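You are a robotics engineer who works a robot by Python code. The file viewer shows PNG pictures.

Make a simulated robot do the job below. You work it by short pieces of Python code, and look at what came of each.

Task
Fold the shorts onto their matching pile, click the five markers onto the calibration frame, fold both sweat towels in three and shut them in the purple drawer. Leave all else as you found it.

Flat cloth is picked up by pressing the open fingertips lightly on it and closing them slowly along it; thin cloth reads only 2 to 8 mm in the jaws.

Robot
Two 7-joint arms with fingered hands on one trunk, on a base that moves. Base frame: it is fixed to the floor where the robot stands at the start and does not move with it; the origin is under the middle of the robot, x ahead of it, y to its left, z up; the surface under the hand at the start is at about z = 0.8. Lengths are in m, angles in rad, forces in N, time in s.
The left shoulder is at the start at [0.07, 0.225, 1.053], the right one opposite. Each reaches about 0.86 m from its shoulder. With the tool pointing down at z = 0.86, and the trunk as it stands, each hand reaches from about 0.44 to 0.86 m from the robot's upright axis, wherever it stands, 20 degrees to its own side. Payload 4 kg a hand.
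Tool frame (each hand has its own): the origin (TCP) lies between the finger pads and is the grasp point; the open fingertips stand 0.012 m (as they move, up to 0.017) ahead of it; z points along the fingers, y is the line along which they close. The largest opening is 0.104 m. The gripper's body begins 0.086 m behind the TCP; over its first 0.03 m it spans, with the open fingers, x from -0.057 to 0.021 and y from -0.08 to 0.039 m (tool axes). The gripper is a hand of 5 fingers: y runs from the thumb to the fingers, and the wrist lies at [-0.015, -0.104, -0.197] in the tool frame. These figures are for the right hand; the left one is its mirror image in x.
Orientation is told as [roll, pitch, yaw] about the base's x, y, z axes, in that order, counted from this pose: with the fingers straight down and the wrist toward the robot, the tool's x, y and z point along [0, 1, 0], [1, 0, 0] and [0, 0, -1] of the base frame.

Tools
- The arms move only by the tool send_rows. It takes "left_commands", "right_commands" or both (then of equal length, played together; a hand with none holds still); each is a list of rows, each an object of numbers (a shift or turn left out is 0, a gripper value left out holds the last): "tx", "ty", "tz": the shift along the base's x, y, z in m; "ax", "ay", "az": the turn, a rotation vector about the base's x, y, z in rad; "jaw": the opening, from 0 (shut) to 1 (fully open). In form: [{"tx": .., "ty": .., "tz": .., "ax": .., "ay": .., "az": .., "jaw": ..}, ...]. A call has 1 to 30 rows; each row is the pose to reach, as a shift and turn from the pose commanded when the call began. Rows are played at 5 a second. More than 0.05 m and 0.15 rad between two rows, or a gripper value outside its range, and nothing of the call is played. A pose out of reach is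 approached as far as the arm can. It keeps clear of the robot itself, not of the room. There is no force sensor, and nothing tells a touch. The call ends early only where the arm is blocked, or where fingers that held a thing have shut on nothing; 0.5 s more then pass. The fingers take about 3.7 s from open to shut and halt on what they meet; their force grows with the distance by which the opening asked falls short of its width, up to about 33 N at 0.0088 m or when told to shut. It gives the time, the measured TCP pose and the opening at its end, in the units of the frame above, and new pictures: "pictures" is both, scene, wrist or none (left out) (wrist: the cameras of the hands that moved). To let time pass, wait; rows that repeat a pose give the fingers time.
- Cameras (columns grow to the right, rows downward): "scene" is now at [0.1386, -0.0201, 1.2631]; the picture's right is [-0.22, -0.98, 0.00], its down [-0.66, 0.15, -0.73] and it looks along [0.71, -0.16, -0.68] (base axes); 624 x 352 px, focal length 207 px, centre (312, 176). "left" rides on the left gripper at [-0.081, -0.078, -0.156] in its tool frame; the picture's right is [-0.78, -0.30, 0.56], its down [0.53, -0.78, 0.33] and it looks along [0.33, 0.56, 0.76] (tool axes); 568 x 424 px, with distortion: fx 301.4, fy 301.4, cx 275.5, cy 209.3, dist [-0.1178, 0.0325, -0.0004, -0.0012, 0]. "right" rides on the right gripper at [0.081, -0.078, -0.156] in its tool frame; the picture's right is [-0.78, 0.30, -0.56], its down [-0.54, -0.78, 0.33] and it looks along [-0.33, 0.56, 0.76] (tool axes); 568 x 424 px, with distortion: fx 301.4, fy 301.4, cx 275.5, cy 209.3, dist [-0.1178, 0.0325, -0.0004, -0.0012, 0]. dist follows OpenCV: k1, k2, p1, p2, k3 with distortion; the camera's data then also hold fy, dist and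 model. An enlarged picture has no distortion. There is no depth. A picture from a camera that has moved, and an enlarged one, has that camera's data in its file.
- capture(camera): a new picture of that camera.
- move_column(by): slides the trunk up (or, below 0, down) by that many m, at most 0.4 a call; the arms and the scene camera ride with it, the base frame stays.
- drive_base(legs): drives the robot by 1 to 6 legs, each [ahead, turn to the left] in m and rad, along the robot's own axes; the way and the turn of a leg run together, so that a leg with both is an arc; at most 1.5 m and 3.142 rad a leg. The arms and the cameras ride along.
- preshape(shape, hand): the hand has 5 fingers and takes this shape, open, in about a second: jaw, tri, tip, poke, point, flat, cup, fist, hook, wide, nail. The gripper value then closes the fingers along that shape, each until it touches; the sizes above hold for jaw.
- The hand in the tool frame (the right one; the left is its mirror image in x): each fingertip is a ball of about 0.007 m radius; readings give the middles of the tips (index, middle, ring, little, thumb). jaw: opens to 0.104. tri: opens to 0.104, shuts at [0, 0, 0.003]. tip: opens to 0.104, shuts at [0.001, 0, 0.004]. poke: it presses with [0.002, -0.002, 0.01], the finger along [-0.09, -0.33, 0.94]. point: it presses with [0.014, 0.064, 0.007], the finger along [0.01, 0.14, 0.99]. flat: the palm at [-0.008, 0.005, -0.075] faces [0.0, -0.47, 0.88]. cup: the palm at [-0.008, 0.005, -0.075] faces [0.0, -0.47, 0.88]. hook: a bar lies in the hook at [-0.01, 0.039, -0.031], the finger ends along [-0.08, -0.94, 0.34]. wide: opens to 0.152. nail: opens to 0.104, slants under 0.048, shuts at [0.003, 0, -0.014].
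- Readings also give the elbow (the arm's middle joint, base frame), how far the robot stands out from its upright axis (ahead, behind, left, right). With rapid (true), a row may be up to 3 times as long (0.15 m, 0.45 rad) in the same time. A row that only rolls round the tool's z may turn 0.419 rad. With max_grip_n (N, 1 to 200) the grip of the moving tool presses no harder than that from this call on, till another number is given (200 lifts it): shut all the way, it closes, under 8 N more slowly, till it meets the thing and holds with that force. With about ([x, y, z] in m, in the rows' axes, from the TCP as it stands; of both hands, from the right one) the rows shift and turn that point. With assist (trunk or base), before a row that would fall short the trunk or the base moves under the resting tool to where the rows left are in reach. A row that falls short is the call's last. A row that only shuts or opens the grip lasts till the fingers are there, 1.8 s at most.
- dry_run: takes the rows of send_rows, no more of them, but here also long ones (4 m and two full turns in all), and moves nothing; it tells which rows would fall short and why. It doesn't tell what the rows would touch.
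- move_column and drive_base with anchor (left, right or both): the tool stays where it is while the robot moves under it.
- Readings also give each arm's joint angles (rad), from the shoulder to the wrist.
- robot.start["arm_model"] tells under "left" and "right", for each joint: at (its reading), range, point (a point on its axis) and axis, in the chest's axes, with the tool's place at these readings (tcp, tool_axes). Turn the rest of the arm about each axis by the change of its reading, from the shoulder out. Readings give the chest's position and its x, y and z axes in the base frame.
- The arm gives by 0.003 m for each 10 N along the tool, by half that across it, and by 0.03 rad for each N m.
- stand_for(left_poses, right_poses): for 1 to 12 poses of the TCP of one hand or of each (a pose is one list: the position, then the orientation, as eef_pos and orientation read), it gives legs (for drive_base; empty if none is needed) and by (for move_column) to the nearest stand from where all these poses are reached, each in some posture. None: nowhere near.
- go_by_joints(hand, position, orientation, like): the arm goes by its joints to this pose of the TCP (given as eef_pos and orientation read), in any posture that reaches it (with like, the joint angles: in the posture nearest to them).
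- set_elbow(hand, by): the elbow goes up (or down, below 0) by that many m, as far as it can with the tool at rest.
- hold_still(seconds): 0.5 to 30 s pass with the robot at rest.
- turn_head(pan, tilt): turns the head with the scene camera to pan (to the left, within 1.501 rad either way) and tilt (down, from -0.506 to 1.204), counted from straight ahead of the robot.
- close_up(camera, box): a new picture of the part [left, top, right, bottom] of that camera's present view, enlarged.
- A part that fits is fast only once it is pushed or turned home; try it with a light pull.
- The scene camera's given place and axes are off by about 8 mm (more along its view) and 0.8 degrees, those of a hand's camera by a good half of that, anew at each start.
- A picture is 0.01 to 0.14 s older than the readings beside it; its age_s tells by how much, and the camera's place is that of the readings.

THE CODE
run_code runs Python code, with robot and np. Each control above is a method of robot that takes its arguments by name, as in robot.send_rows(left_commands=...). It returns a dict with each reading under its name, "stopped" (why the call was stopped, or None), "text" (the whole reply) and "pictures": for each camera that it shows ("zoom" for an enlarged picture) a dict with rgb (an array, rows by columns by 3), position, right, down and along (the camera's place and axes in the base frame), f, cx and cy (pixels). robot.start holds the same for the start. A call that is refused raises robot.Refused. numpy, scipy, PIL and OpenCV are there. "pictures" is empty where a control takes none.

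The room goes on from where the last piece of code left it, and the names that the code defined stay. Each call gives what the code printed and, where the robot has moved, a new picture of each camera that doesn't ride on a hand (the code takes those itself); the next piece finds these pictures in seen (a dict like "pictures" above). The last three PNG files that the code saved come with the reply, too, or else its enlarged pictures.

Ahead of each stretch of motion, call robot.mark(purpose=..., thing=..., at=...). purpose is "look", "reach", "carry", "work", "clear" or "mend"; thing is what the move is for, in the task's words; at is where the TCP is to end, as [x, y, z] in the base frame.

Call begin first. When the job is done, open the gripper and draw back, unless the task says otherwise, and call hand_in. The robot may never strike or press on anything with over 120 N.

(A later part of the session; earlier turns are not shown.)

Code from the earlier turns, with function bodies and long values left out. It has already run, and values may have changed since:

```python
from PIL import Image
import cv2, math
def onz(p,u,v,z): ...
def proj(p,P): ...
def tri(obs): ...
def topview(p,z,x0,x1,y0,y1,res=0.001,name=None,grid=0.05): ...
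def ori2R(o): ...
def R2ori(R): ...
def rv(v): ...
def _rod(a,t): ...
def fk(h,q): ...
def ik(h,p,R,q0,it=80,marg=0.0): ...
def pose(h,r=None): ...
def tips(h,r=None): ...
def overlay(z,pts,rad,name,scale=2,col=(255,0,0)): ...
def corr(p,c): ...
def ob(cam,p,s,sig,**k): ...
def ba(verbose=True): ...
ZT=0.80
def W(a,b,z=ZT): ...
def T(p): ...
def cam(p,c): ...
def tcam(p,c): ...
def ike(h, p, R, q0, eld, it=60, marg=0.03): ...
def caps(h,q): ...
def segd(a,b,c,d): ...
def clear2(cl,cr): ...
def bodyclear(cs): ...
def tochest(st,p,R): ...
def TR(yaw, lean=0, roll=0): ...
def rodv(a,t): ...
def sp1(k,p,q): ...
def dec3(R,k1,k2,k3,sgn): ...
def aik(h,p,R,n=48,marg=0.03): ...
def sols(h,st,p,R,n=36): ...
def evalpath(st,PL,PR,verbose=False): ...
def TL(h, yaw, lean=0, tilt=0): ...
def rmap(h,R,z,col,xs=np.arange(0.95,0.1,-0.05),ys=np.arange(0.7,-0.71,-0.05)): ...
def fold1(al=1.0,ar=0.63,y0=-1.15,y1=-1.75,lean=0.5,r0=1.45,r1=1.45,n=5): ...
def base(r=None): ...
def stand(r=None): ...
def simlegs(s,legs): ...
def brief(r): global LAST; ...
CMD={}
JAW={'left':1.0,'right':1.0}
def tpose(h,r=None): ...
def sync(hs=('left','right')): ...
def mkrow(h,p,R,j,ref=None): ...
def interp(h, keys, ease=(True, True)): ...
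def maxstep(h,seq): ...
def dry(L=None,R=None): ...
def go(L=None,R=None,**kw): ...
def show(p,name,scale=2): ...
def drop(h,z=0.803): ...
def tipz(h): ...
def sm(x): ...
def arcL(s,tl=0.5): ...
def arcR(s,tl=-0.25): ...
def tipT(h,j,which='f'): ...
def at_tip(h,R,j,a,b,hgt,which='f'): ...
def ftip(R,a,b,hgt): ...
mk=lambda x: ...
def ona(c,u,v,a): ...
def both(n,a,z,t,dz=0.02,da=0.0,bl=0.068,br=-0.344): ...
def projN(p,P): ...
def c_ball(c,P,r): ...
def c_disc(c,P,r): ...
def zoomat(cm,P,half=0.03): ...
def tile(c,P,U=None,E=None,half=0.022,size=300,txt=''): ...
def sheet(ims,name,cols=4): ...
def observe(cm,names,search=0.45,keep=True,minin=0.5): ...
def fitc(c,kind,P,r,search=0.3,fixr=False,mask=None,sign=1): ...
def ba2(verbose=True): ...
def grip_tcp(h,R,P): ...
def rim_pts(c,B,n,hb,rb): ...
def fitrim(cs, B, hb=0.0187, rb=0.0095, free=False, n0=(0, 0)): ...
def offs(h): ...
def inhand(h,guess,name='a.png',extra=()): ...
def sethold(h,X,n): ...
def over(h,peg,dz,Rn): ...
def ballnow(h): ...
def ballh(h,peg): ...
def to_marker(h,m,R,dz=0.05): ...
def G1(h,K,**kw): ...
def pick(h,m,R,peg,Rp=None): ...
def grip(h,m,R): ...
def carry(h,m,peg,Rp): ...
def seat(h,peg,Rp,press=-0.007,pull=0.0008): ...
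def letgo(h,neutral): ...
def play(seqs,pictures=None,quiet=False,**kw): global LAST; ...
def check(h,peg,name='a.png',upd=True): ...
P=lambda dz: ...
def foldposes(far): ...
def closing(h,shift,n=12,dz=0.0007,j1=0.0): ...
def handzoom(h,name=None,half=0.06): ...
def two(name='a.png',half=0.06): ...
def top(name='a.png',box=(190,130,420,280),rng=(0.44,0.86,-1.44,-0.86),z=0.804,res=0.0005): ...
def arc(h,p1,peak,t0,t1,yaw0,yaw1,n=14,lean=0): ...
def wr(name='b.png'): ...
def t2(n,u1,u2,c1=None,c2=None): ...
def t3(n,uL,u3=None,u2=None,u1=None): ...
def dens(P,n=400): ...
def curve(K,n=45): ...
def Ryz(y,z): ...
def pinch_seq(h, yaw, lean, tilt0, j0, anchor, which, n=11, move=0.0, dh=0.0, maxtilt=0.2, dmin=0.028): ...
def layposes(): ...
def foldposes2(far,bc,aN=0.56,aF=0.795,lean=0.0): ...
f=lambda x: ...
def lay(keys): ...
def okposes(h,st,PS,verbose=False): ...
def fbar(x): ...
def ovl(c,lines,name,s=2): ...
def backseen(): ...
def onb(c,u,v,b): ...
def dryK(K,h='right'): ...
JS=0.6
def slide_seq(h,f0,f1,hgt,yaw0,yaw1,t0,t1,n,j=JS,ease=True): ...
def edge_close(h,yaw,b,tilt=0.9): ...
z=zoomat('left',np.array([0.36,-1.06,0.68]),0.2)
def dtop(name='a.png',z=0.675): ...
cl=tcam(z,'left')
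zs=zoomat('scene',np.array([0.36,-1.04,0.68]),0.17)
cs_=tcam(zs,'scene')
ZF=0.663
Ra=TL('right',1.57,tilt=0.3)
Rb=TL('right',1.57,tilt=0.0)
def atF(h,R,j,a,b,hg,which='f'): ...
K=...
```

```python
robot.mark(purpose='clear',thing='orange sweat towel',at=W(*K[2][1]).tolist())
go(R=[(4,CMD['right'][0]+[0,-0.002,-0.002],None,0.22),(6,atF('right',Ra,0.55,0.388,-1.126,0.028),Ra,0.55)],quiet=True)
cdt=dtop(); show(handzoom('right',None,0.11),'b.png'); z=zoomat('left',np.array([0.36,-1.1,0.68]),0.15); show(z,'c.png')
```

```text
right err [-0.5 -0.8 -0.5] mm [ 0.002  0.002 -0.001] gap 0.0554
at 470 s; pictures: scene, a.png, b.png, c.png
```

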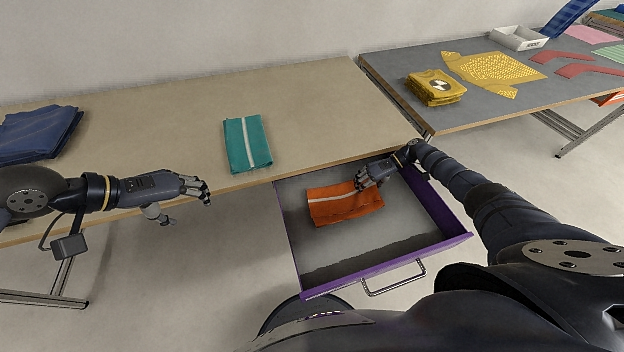

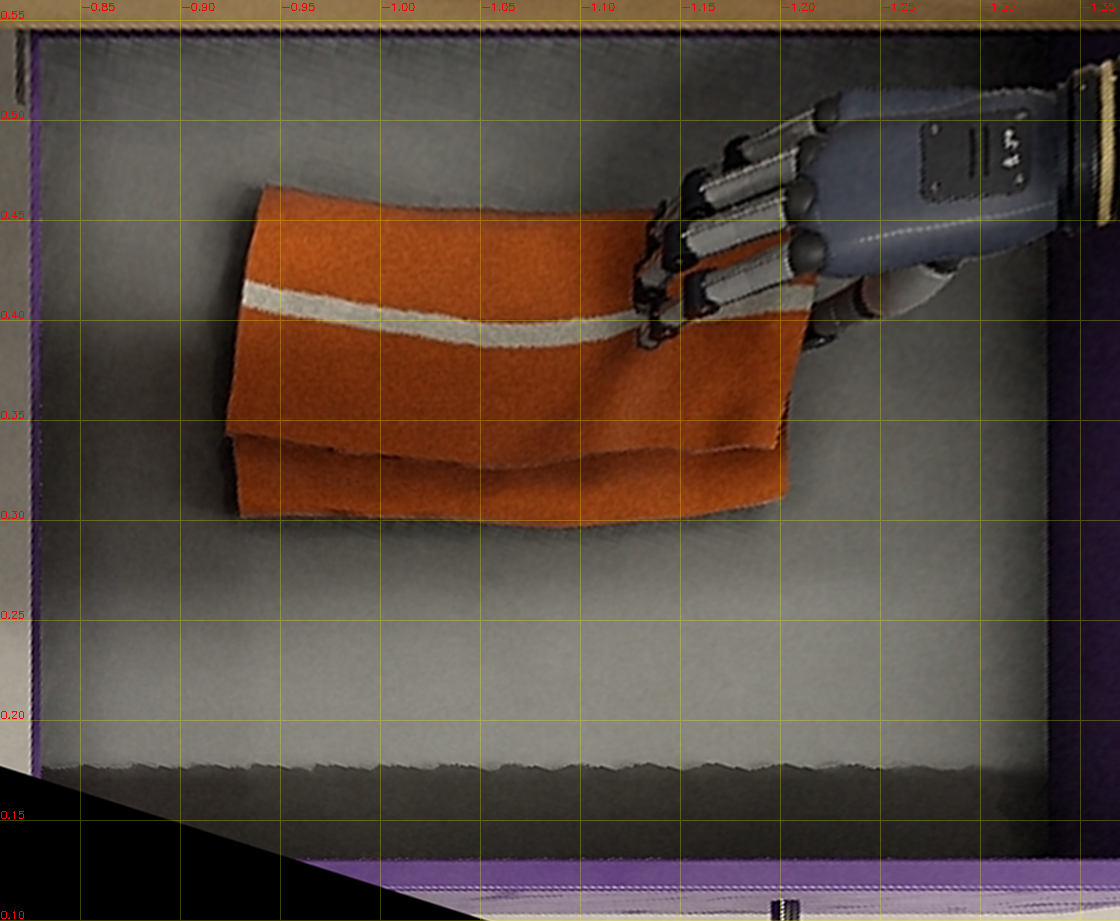

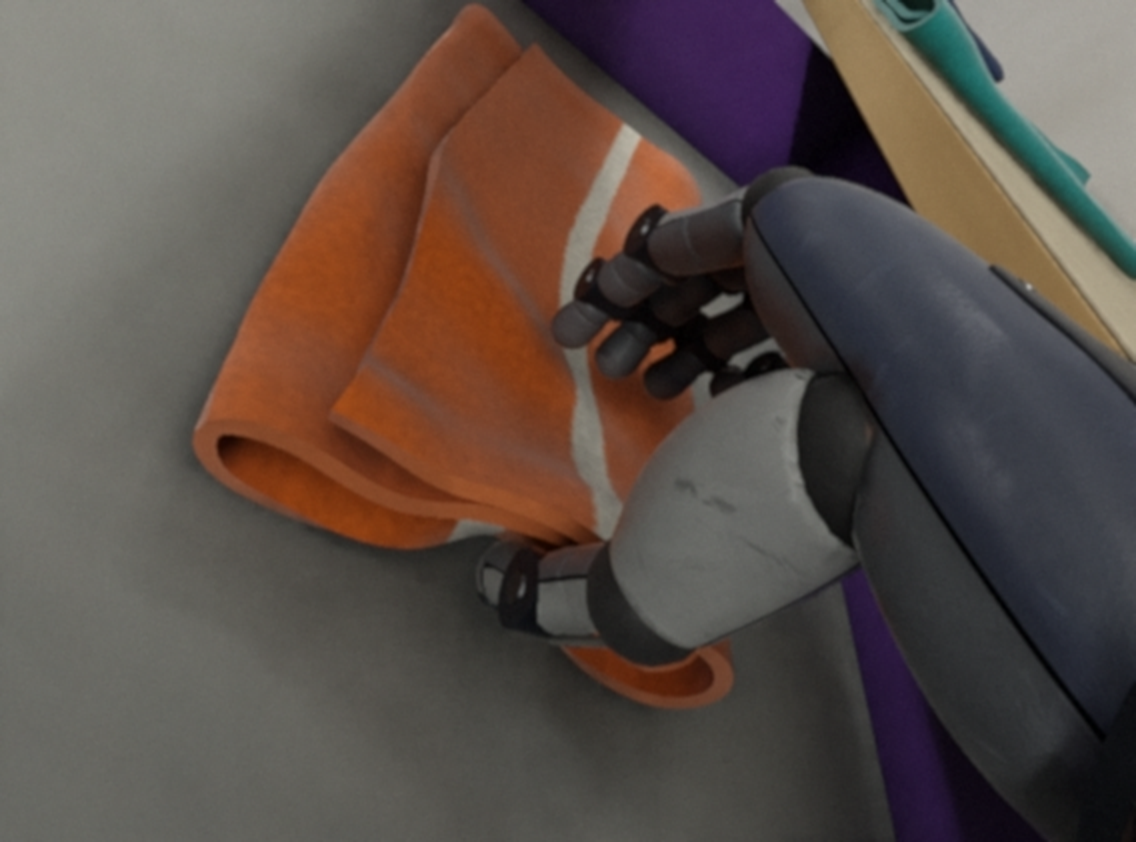

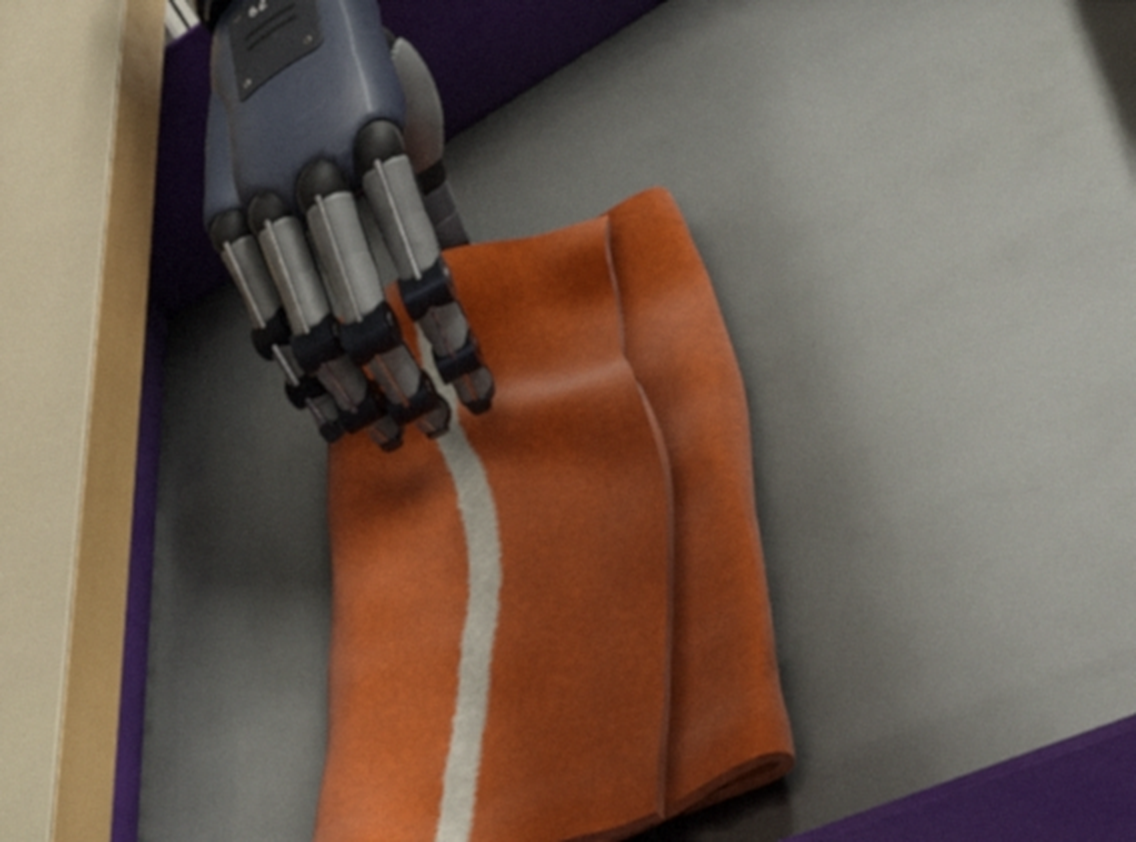

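```python
def seqtest(h,K):
    rows=[{a:b for a,b in mkrow(h,np.array(p),R,None).items() if a!='jaw'} for p,R in K]
    return robot.dry_run(**{h+'_commands':rows})['text'].split('\n')[0][:300]
h='left'; KL=[((0.45,-0.72,0.88),TL(h,-0.4)),((0.535,-0.765,0.825),TL(h,0.03)),((0.49,-0.765,0.81),TL(h,0.03,tilt=0.4)),((0.46,-0.765,0.80),TL(h,0.03,tilt=0.9)),((0.48,-0.77,0.9),TL(h,0,tilt=0.7)),((0.49,-0.8,1.07),TL(h,-0.4,tilt=0.55)),((0.35,-1.05,1.07),TL(h,-1.2,tilt=0.5)),((0.215,-1.22,1.02),TL(h,-1.57,tilt=0.5)),((0.215,-1.25,0.93),TL(h,-1.57,tilt=0.5)),((0.215,-1.1,0.81),TL(h,-1.57,tilt=0.5)),((0.215,-1.03,0.695),TL(h,-1.57,tilt=0.35))]
print('left',seqtest(h,KL))
h='right'; KR=[((0.385,-1.205,0.697),TL(h,1.57,tilt=0.1)),((0.37,-1.19,0.80),TL(h,1.5,tilt=0.1)),((0.42,-1.0,0.88),TL(h,0.8,tilt=0.1)),((0.535,-0.765,0.825),TL(h,0.03)),((0.49,-0.765,0.81),TL(h,0.03,tilt=0.4)),((0.46,-0.765,0.80),TL(h,0.03,tilt=0.9))]
print('right',seqtest(h,KR))
st=stand(); print(okposes('right',st,[((0.46,-0.765,0.80),TL(h,0.03,tilt=0.9)),((0.49,-0.8,1.07),TL(h,0.4,tilt=0.55)),((0.215,-0.90,1.02),TL(h,1.57,tilt=0.5)),((0.215,-0.90,0.93),TL(h,1.57,tilt=0.5)),((0.215,-1.06,0.81),TL(h,1.57,tilt=0.5)),((0.215,-1.13,0.695),TL(h,1.57,tilt=0.35))]))
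z=zoomat('scene',np.array([0.62,-0.77,0.81]),0.16); ct6=tcam(z,'scene'); topview(ct6,0.812,0.44,0.86,-0.92,-0.62,0.0005,'b.png');
```

```text
left left hand would fall short: row 9, 10, 11 (row 9: the arm would meet the robot's body; short by 0.073 m and 0.0 rad; another posture of the arm reaches the last pose; with assist the robot looks for a place from which the rows are in reach)
right every row is in reach
[(10, 0.49), (16, 0.37), (12, 0.26), (11, 0.29), (12, 0.41), (14, 0.49)]
at 470 s; pictures: scene, b.png
```

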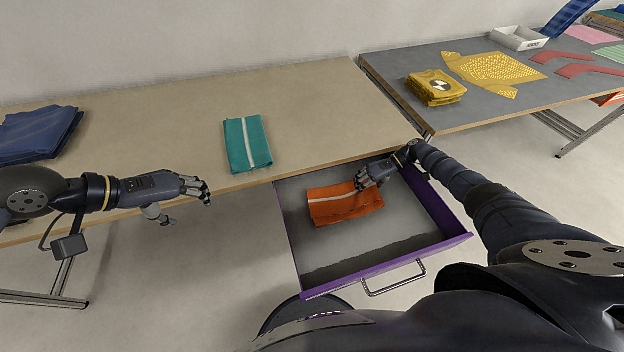

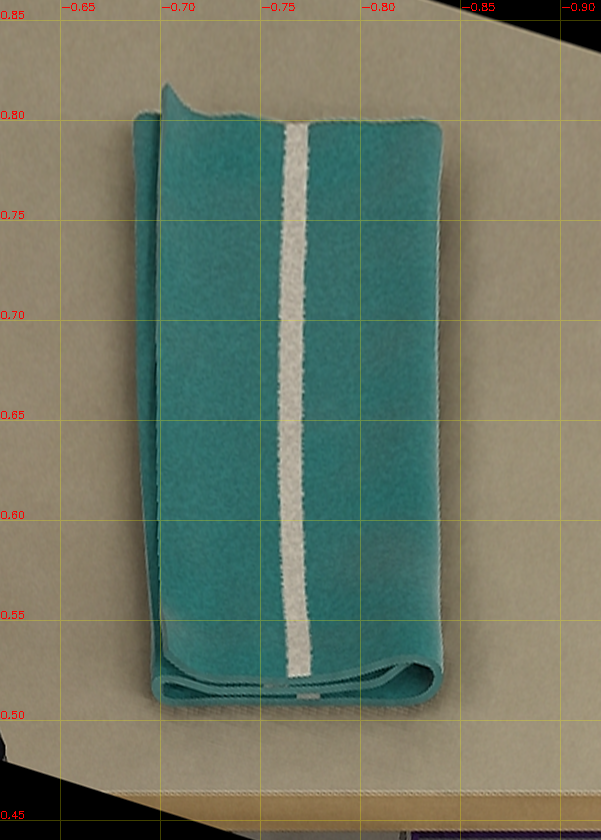

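```python
yt=0.02; Rs=TL('right',yt,tilt=-0.02); fT=(0.573,-0.769)
pS=at_tip('right',Rs,JS,*fT,0.009,'f')
robot.mark(purpose='clear',thing='orange sweat towel',at=W(0.37,-1.19,0.80).tolist())
go(R=[(4,[0.385,-1.204,0.698],TL('right',1.57,tilt=0.1),None),(4,[0.375,-1.20,0.79],TL('right',1.5,tilt=0.1),JS)],quiet=True)
robot.mark(purpose='reach',thing='teal sweat towel',at=W(*pS).tolist())
go(R=[(6,[0.42,-1.02,0.885],TL('right',0.85,tilt=0.1),None),(8,pS+[-0.012,-0.015,0.04],TL('right',yt+0.05,tilt=0.0),JS),(4,pS+[0,0,0.002],Rs,None),(1,pS,None,None)],L=[(12,[0.32,-0.47,0.96],TL('left',-1.2,tilt=0.1),None),(7,None,None,None)])
print(tipz('right')); dtop(); show(handzoom('right',None,0.09),'b.png')
```

```text
right err [-0.9 -0.4  0. ] mm [-0.002  0.003  0.001] gap 0.0623
t 476.1 stop None base [-0.0848 -0.8027 -0.048 ] col 0.115
 left [ 0.3195 -0.4699  0.9597] ori [ 0.004 -0.105 -1.2  ] gap 0.0619 elbow [-0.   -0.25  1.19] q [ 1.08  1.7  -1.2   2.02  2.22 -0.97 -1.06]
 right [ 0.5343 -0.7667  0.8217] ori [-0.     0.014  0.021] gap 0.0626 elbow [ 0.25 -1.03  0.98] q [ 0.94  0.01 -1.1   1.26  0.31 -1.37  0.96]
left joints allow a turn about the tool's z of: [2.618, -3.142] right joints allow a turn about the tool's z of: [0.698, -1.745]
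   left err [-0.5  0.1 -0.3] mm [-0.003 -0.006  0.   ] gap 0.0619
   right err [-0.   0.1  0.9] mm [ 0.    -0.006  0.001] gap 0.0626
[10.2 10.5 13.8 26.5 11.9]
at 476 s; pictures: scene, a.png, b.png
```

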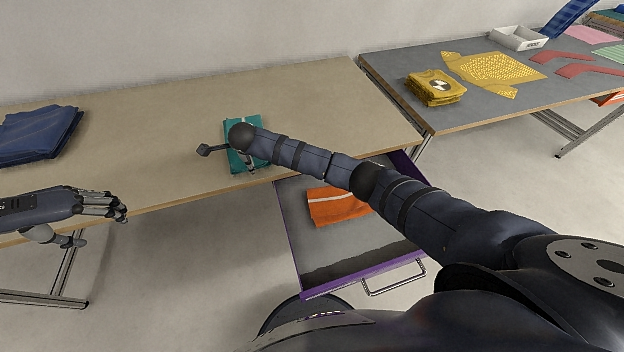

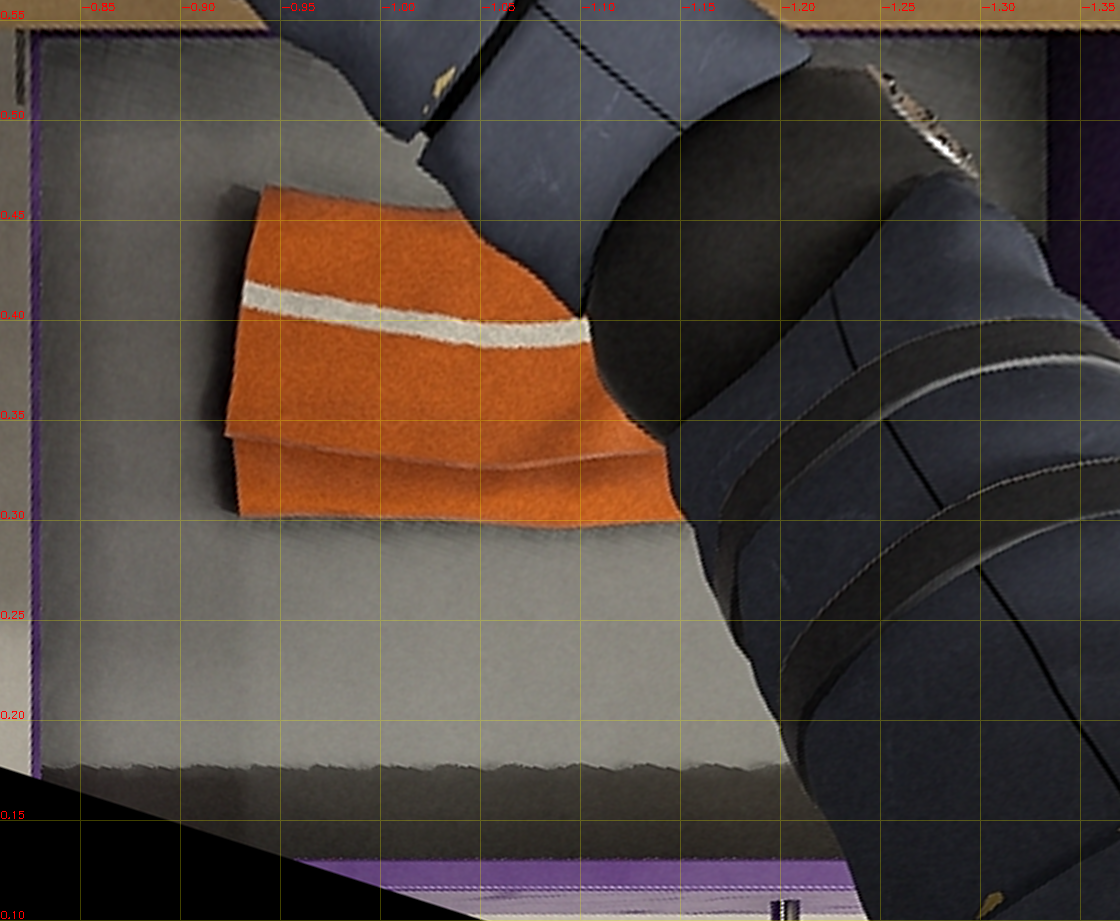

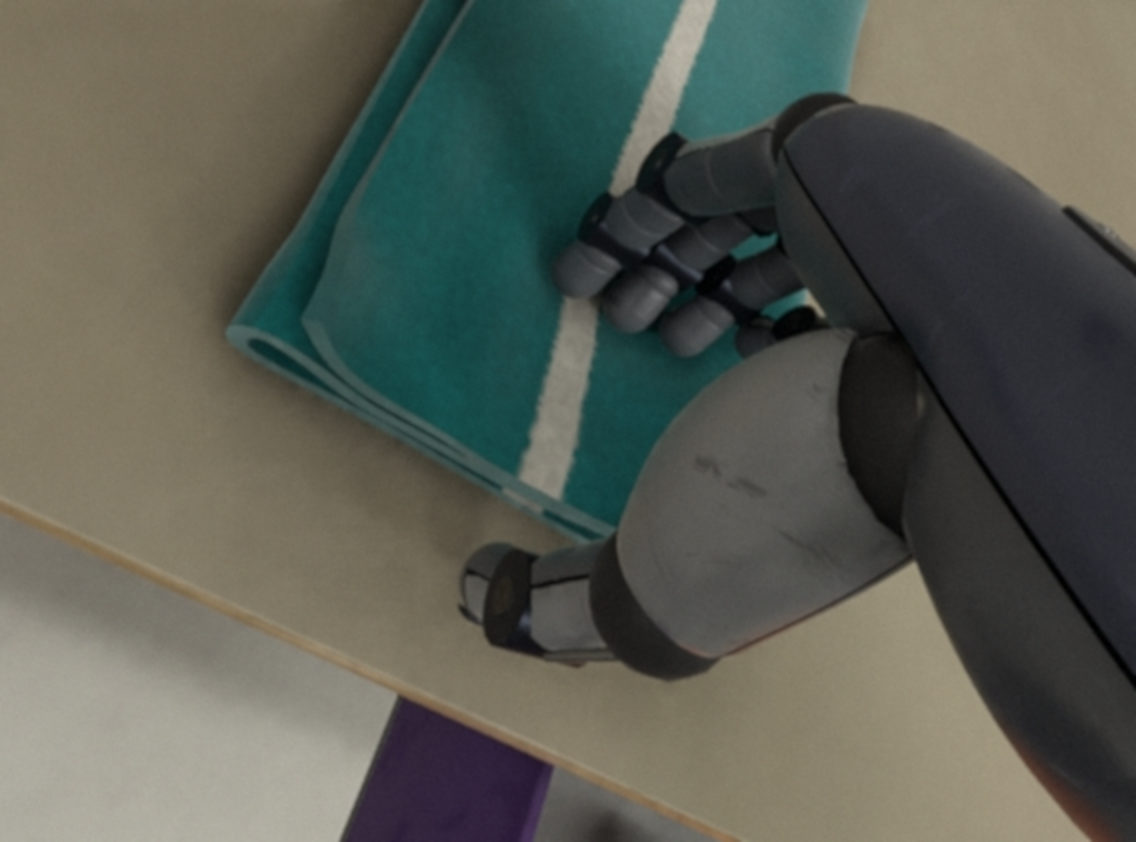

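```python
seq=[]
for i in range(1,13):
    u=i/12; f=0.6*u+0.4*u*u*(3-2*u); a=fT[0]+(0.476-fT[0])*f
    t=np.interp(a,[0.476,0.50,0.52,0.535,0.573],[0.75,0.47,0.22,0.08,-0.02]); R=TL('right',yt,tilt=t)
    seq.append((at_tip('right',R,JS,a,fT[1]-0.002*f,0.0088,'f'),R,JS))
robot.mark(purpose='carry',thing='teal sweat towel',at=W(*seq[-1][0]).tolist())
play({'right':seq}); print(tipz('right'))
zr=handzoom('right','a.png',0.09); z=zoomat('left',np.array([0.46,-0.77,0.79]),0.09); show(z,'b.png'); cr=tcam(zr,'right'); cl=tcam(z,'left')
```

```text
t 479.0 stop None base [-0.0848 -0.8027 -0.048 ] col 0.115
 left [ 0.3196 -0.4698  0.9597] ori [ 0.002 -0.105 -1.2  ] gap 0.0619 elbow [-0.   -0.25  1.19] q [ 1.08  1.7  -1.2   2.02  2.22 -0.97 -1.06]
 right [ 0.4443 -0.7687  0.7932] ori [ 0.005 -0.749  0.016] gap 0.0644 elbow [ 0.16 -1.09  0.9 ] q [ 0.62  0.2  -1.5   1.64 -0.77 -1.35  1.61]
right joints allow a turn about the tool's z of: [0.873, -2.094]
   right err [-0.6 -0.1  0.9] mm [ 0.004  0.001 -0.001] gap 0.0644
[  9.    9.1  12.8  23.  -43.2]
at 479 s; pictures: scene, a.png, b.png
```

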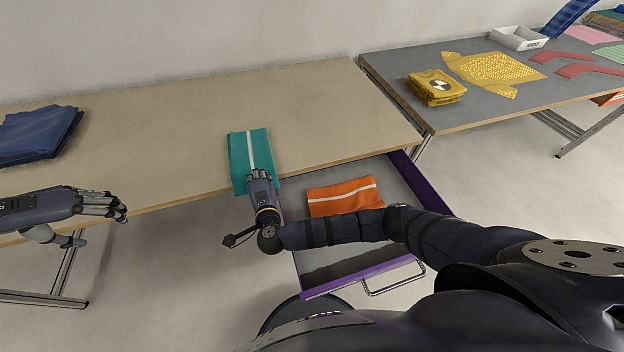

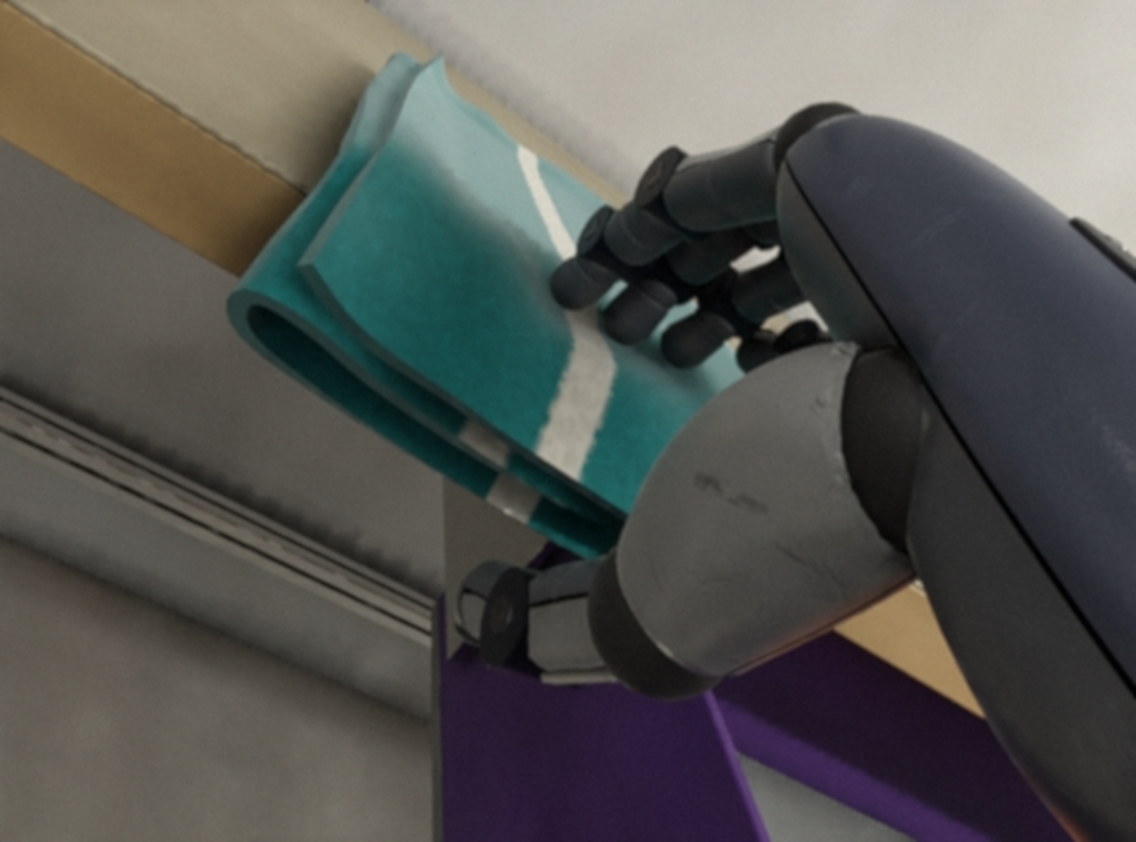

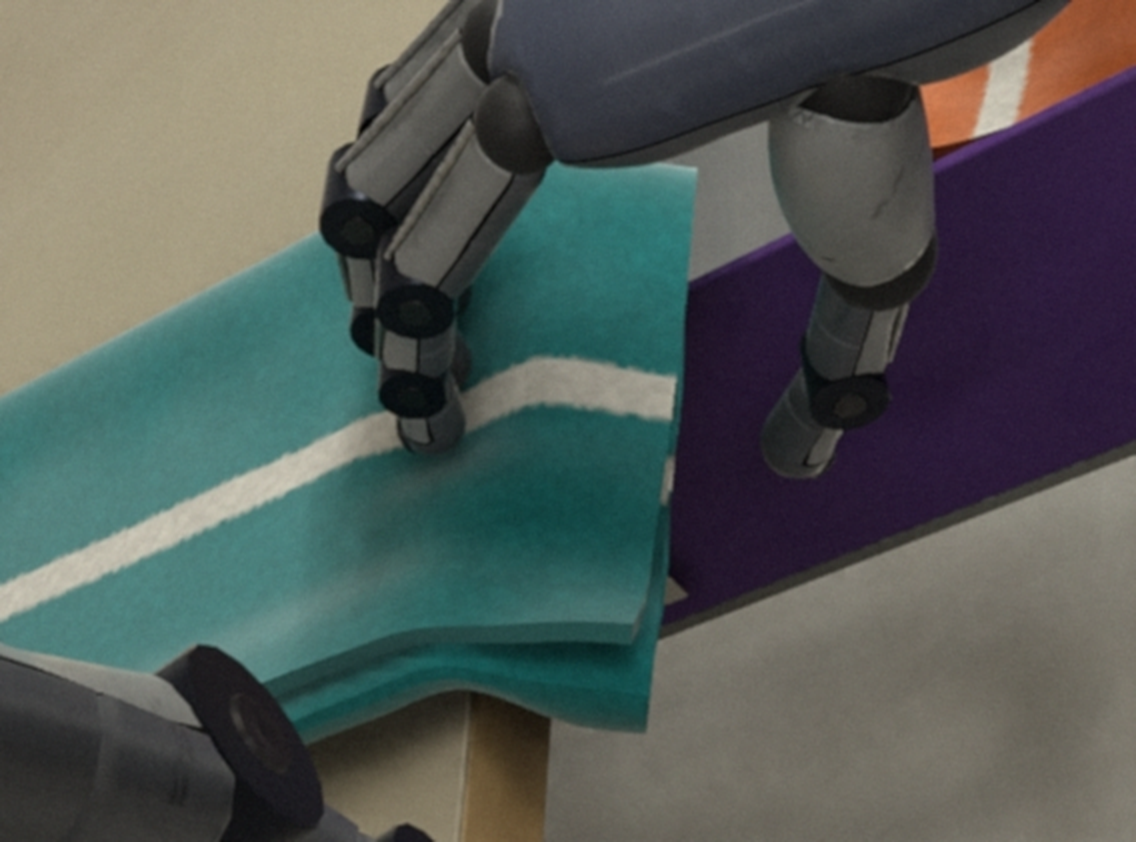

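```python
print(tpose('right'), JAW)
```

```text
(array([ 0.4443, -0.7687,  0.7932]), array([[-0.0194,  0.7323,  0.6807],
       [ 0.9998,  0.0117,  0.0159],
       [ 0.0037,  0.6809, -0.7324]])) {'left': 0.6, 'right': 0.6}
at 479 s; pictures: none, as the robot has not moved
```

```python
zr=zoomat('right',np.array([0.44,-0.77,0.78]),0.09); zl=zoomat('left',np.array([0.44,-0.77,0.78]),0.12)
print(zr['rgb'].shape, zl['rgb'].shape)
Image.fromarray(zr['rgb']).resize((zr['rgb'].shape[1]*2,zr['rgb'].shape[0]*2),Image.BICUBIC).save('a.png')
Image.fromarray(zl['rgb']).resize((zl['rgb'].shape[1]*2,zl['rgb'].shape[0]*2),Image.BICUBIC).save('b.png')
cr=tcam(zr,'right'); cl=tcam(zl,'left')
print(np.round(tips('right'),4))
for P in tips('right'): print(np.round(np.array(proj(cr,P))*2), np.round(np.array(proj(cl,P))*2))
```

```text
(421, 568, 3) (421, 568, 3)
[[ 0.2949 -0.8484  0.816 ]
 [ 0.2915 -0.8637  0.8161]
 [ 0.287  -0.8816  0.8198]
 [ 0.2765 -0.8946  0.83  ]
 [ 0.238  -0.8427  0.7638]]
[1869. 1612.] [ 985. -105.]
[1999. 1698.] [ 994. -150.]
[2199. 1788.] [1000. -215.]
[2659. 2030.] [1021. -305.]
[3708. 7552.] [1287.  -46.]
at 479 s; pictures: a.png, b.png
```

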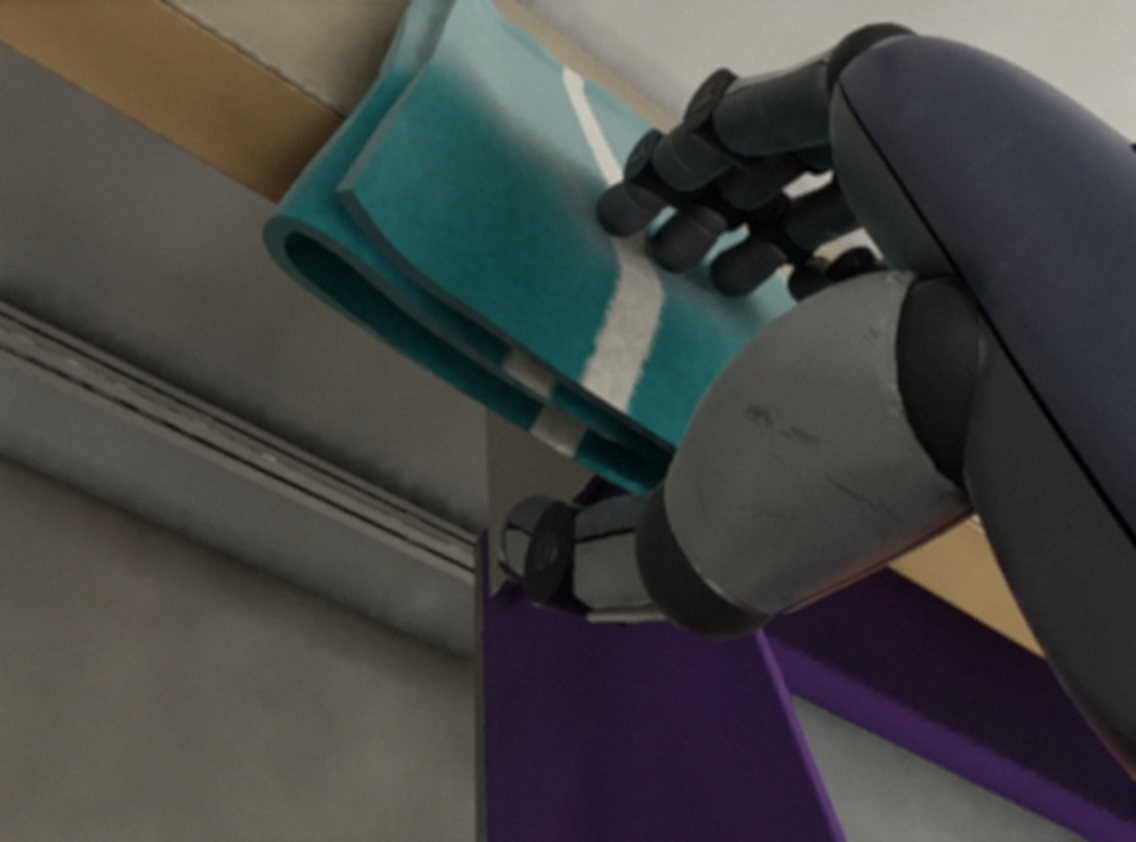

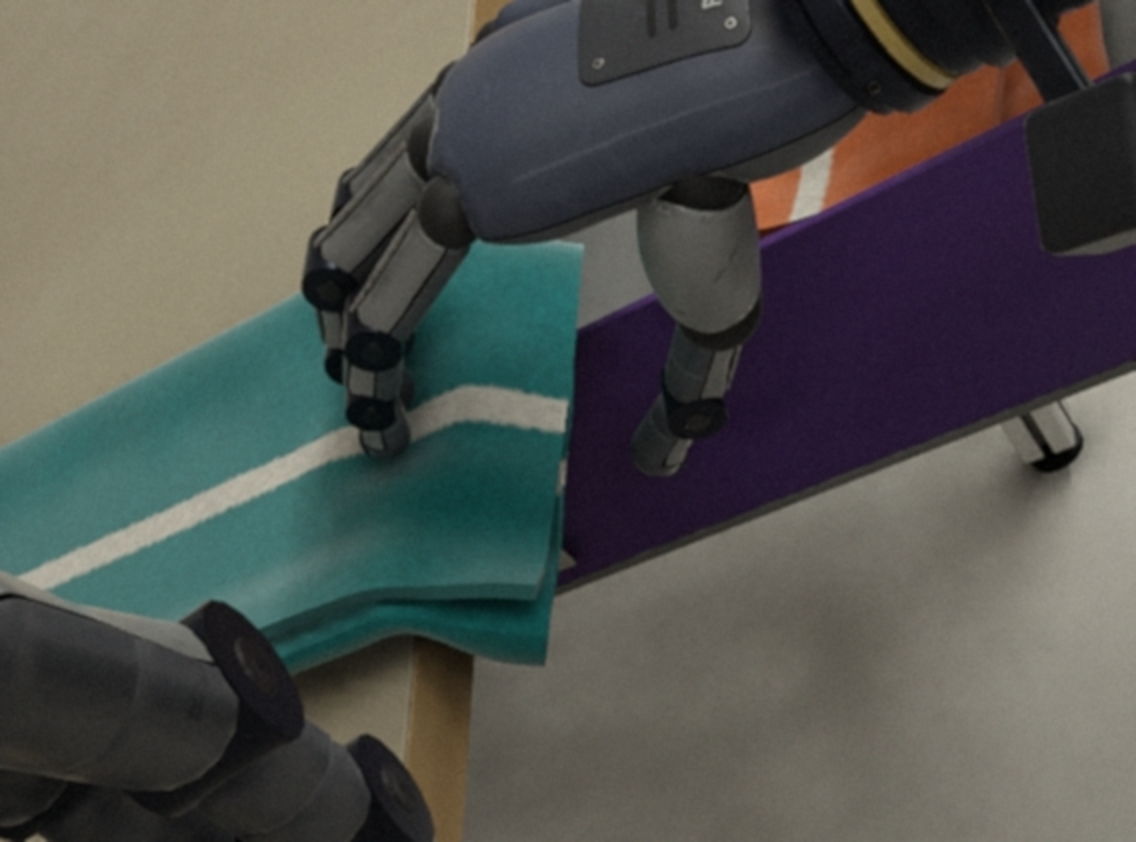

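```python
tp=np.array([T(p) for p in tips('right')]); print(tp)
for P in tp: print(np.round(np.array(proj(cr,P))*2), np.round(np.array(proj(cl,P))*2))
print('top stripe end',tri([(cr,605/2,398/2),(cl,566/2,417/2)]))
print('bottom stripe end',tri([(cr,552/2,445/2),(cl,563/2,475/2)]))
print('corner top',tri([(cr,338/2,190/2),(cl,536/2,588/2)]))
print('fold corner',tri([(cr,266/2,235/2),(cl,545/2,662/2)]))
for a in (0.44,0.445,0.45,0.455): print(a, ona(cr,552/2,445/2,a))
K=edge_close('right',yt,-0.766)
for k in K[:4]: print(np.round(k[1],4), np.round(k[1]+k[2]@tipT('right',k[3],'t'),4), np.round(k[1]+k[2]@tipT('right',k[3],'f'),4))
```

```text
[[ 0.4745 -0.7626  0.816 ]
 [ 0.4745 -0.7783  0.8161]
 [ 0.474  -0.7968  0.8198]
 [ 0.4667 -0.8118  0.83  ]
 [ 0.4177 -0.7697  0.7638]]
[620. 211.] [392. 428.]
[669. 244.] [396. 386.]
[732. 271.] [395. 330.]
[810. 282.] [397. 258.]
[533. 535.] [663. 443.]
top stripe end (array([ 0.4357, -0.7712,  0.7875]), [0.0011, 0.0011])
bottom stripe end (array([ 0.4542, -0.7779,  0.762 ]), [0.0015, 0.0015])
corner top (array([ 0.435 , -0.7027,  0.7972]), [0.0005, 0.0005])
fold corner (array([ 0.4464, -0.6967,  0.7764]), [0.0002, 0.0002])
0.44 [ 0.44   -0.7716  0.7706]
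0.445 [ 0.445  -0.7742  0.768 ]
0.45 [ 0.45   -0.7767  0.7653]
0.455 [ 0.455  -0.7792  0.7627]
[ 0.4657 -0.7656  0.7957] [ 0.444  -0.766   0.7635] [ 0.4929 -0.768   0.8235]
[ 0.4715 -0.7657  0.8007] [ 0.455 -0.766  0.775] [ 0.4936 -0.7682  0.822 ]
[ 0.4615 -0.7659  0.8098] [ 0.456 -0.766  0.798] [ 0.4726 -0.7687  0.8173]
[ 0.4615 -0.7659  0.8108] [ 0.4592 -0.7659  0.8031] [ 0.4694 -0.7687  0.8142]
at 479 s; pictures: none, as the robot has not moved
```

```python
print('mid',tri([(cr,527/2,372/2),(cl,563/2,475/2)]))
h='right'; R=TL(h,yt,tilt=0.9); K=[]
for n,(a,z,j) in ((4,(0.440,0.752,0.72)),(3,(0.456,0.755,0.66)),(5,(0.459,0.775,0.43)),(7,(0.456,0.798,0.10)),(2,(0.456,0.799,0.0))):
    p=np.array([a,-0.766,z])-R@tipT(h,max(j,0.10),'t'); K.append((n,p,R,j)); print(np.round(p,4),np.round(p+R@tipT(h,max(j,.1),'f'),4))
K.append((2,None,None,None))
print(dryK(K))
robot.mark(purpose='reach',thing='teal sweat towel',at=W(*K[-2][1]).tolist())
go(R=K)
zr=zoomat('right',np.array([0.45,-0.77,0.80]),0.09); zl=zoomat('left',np.array([0.45,-0.77,0.80]),0.12)
Image.fromarray(np.hstack([cv2.resize(z['rgb'],(760,564),interpolation=cv2.INTER_CUBIC) for z in (zr,zl)])).save('a.png')
```

```text
mid (array([ 0.4396, -0.7555,  0.782 ]), [0.0008, 0.0008])
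[ 0.4656 -0.7655  0.7891] [ 0.4967 -0.7679  0.8218]
[ 0.4796 -0.7655  0.7896] [ 0.5088 -0.7679  0.8199]
[ 0.4752 -0.7657  0.8003] [ 0.497  -0.7682  0.8212]
[ 0.4615 -0.7659  0.8098] [ 0.4726 -0.7687  0.8173]
[ 0.4615 -0.7659  0.8108] [ 0.4726 -0.7687  0.8183]
every row is in reach
t 484.5 stop None base [-0.0848 -0.8027 -0.048 ] col 0.116
 left [ 0.3197 -0.4698  0.9596] ori [ 0.002 -0.105 -1.2  ] gap 0.0619 elbow [-0.   -0.25  1.19] q [ 1.08  1.7  -1.2   2.02  2.22 -0.97 -1.06]
 right [ 0.4613 -0.7659  0.8109] ori [-0.002 -0.904  0.021] gap 0.0119 elbow [ 0.17 -1.08  0.91] q [ 0.64  0.18 -1.52  1.56 -0.93 -1.35  1.7 ]
right joints allow a turn about the tool's z of: [0.873, -2.269]
   right err [-0.3 -0.   0.1] mm [-0.001 -0.004 -0.001] gap 0.0119
at 484 s; pictures: scene, a.png
```

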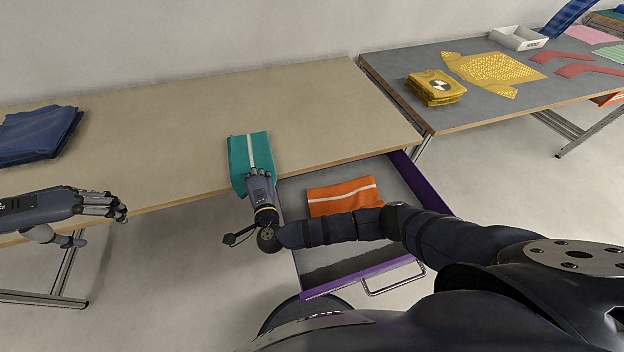

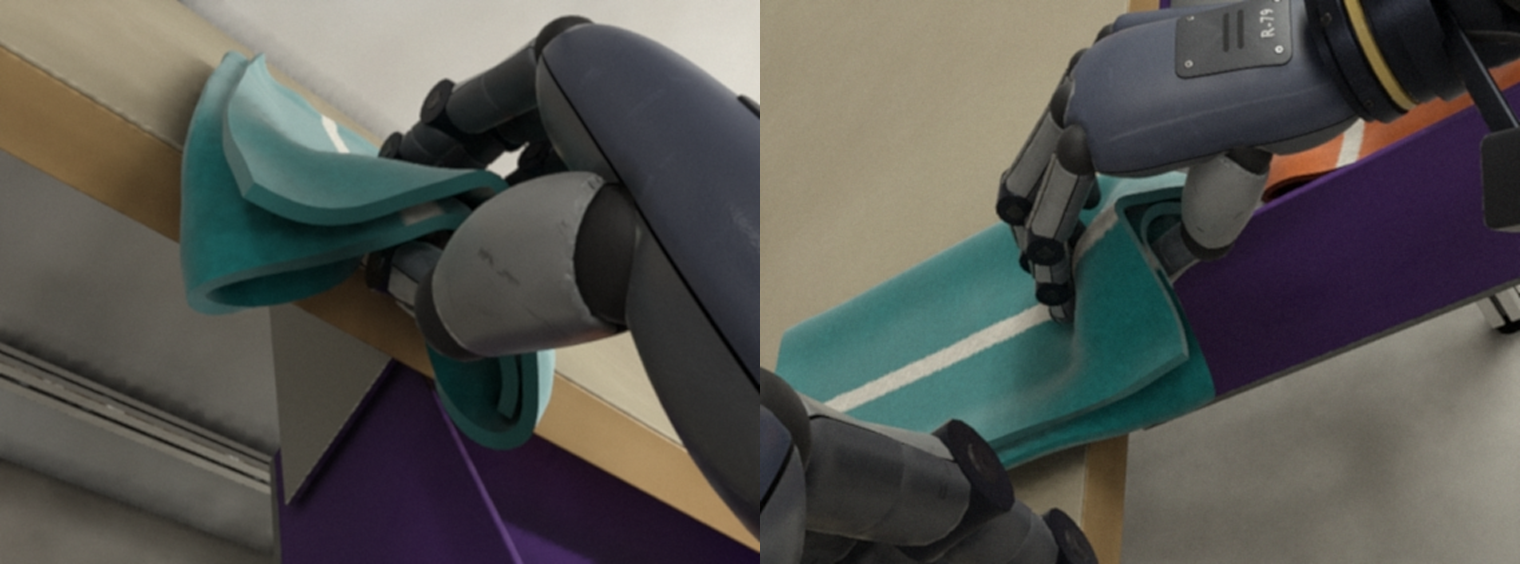

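```python
h='right'; aL=0.207
K1=[(4,np.array([0.475,-0.766,0.875]),TL(h,yt,tilt=0.75),0),
    (5,np.array([0.505,-0.766,1.0]),TL(h,yt,tilt=0.6),0),
    (4,np.array([0.49,-0.775,1.075]),TL(h,0.4,tilt=0.55),0),
    (7,np.array([0.36,-0.86,1.075]),TL(h,1.15,tilt=0.5),0),
    (6,np.array([0.235,-0.897,1.05]),TL(h,1.57,tilt=0.5),0),
    (4,np.array([aL,-0.897,0.985]),TL(h,1.57,tilt=0.5),0)]
K2=[(3,np.array([aL,-0.897,0.945]),TL(h,1.57,tilt=0.5),0),
    (3,np.array([aL,-0.91,0.918]),TL(h,1.57,tilt=0.5),0),
    (4,np.array([aL,-0.975,0.885]),TL(h,1.57,tilt=0.5),0),
    (5,np.array([aL,-1.065,0.812]),TL(h,1.57,tilt=0.45),0),
    (4,np.array([aL,-1.118,0.738]),TL(h,1.57,tilt=0.37),0),
    (4,np.array([aL,-1.134,0.694]),TL(h,1.57,tilt=0.3),0)]
print(dryK(K1)); print(dryK(K1+K2))
s=interp(h,K1+K2); step=max(1,math.ceil(len(s)/30)); s=s[step-1::step]
print(robot.dry_run(right_commands=[{a:b for a,b in mkrow(h,*q).items() if a!='jaw'} for q in s])['text'][:1500])
```

```text
every row is in reach
every row is in reach
every row is in reach
right fingertips at the last pose, as now bent (base frame): [[-0.052, -1.134, 0.701], [-0.034, -1.137, 0.702], [-0.019, -1.144, 0.703], [-0.004, -1.152, 0.715], [-0.05, -1.152, 0.699]]
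at 484 s; pictures: scene
```

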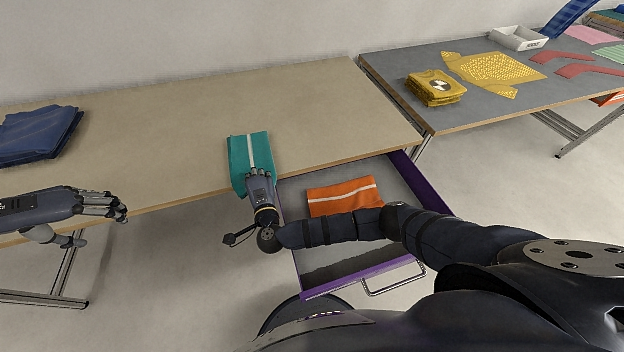

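```python
robot.mark(purpose='carry',thing='teal sweat towel',at=W(aL,-1.134,0.694).tolist())
go(R=K1)
zl=robot.capture(camera='left')['pictures']['left']; zr=robot.capture(camera='right')['pictures']['right']
Image.fromarray(np.hstack([cv2.resize(z['rgb'],(760,567),interpolation=cv2.INTER_CUBIC) for z in (zr,zl)])).save('a.png')
zs=zoomat('scene',np.array([0.25,-0.95,0.8]),0.3); show(zs,'b.png')
```

```text
t 491.0 stop None base [-0.0848 -0.8027 -0.048 ] col 0.115
 left [ 0.3199 -0.4698  0.9601] ori [ 0.002 -0.105 -1.2  ] gap 0.0619 elbow [-0.   -0.25  1.19] q [ 1.08  1.7  -1.2   2.02  2.22 -0.98 -1.06]
 right [ 0.2059 -0.897   0.9846] ori [-0.    -0.499  1.569] gap 0.0050 elbow [ 0.04 -1.33  1.04] q [ 0.48  1.13 -0.61  2.44  1.94 -0.86 -0.75]
right joints allow a turn about the tool's z of: [0.175, -3.316]
   right err [-1.1  0.  -0.4] mm [-0.001  0.    -0.001] gap 0.005
at 492 s; pictures: scene, a.png, b.png
```

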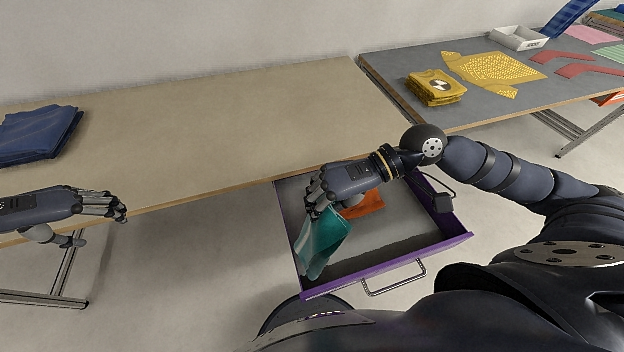

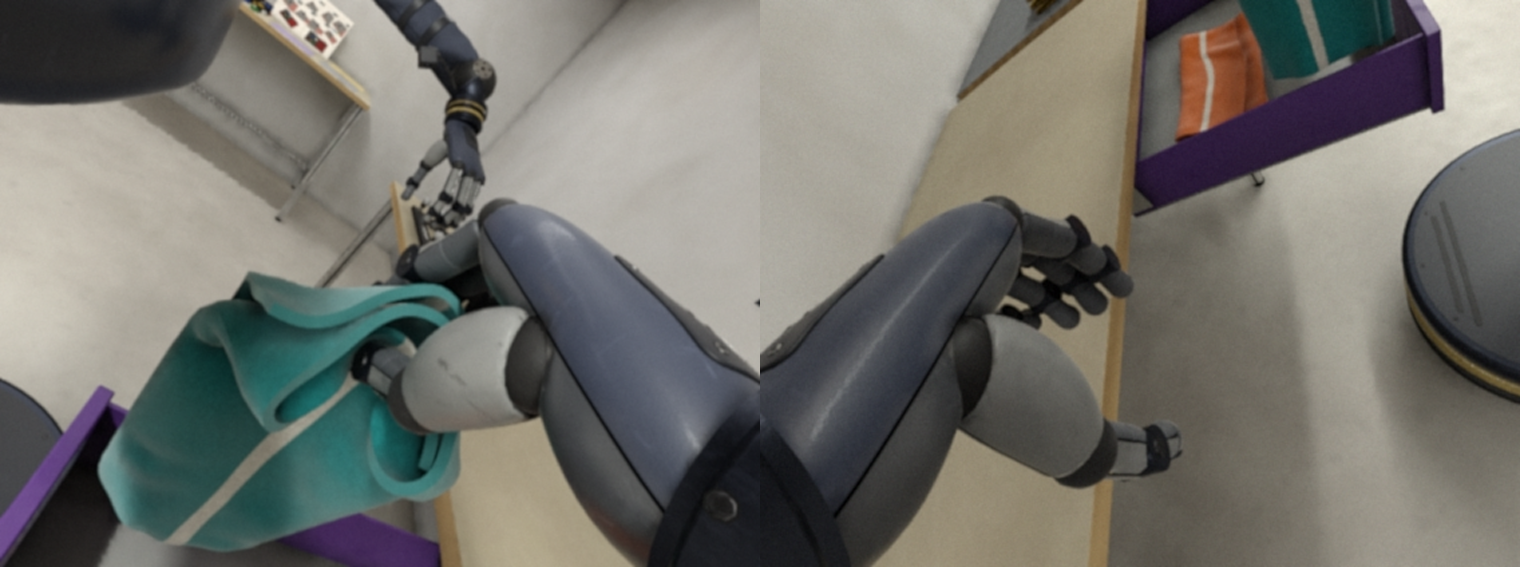

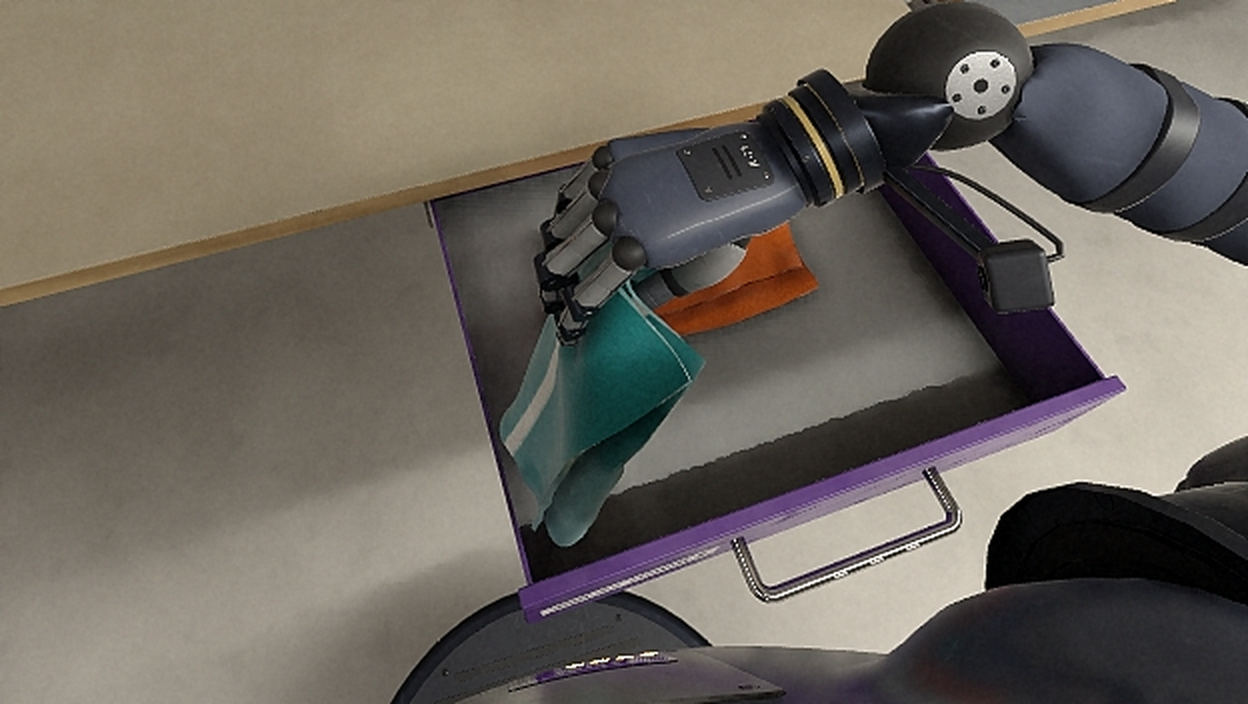

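```python
zl=zoomat('left',np.array([0.21,-0.87,0.76]),0.16); zs=zoomat('scene',np.array([0.21,-0.88,0.80]),0.16); zr=zoomat('right',np.array([0.2,-0.88,0.78]),0.14)
cl=tcam(zl,'left'); cs=tcam(zs,'scene')
for z,nm in ((zl,'a.png'),(zs,'b.png'),(zr,'c.png')):
    print(z['rgb'].shape); Image.fromarray(z['rgb']).resize((z['rgb'].shape[1]*2,z['rgb'].shape[0]*2),Image.BICUBIC).save(nm)
cr=tcam(zr,'right')
```

```text
(421, 568, 3)
(352, 624, 3)
(421, 568, 3)
at 492 s; pictures: a.png, b.png, c.png
```

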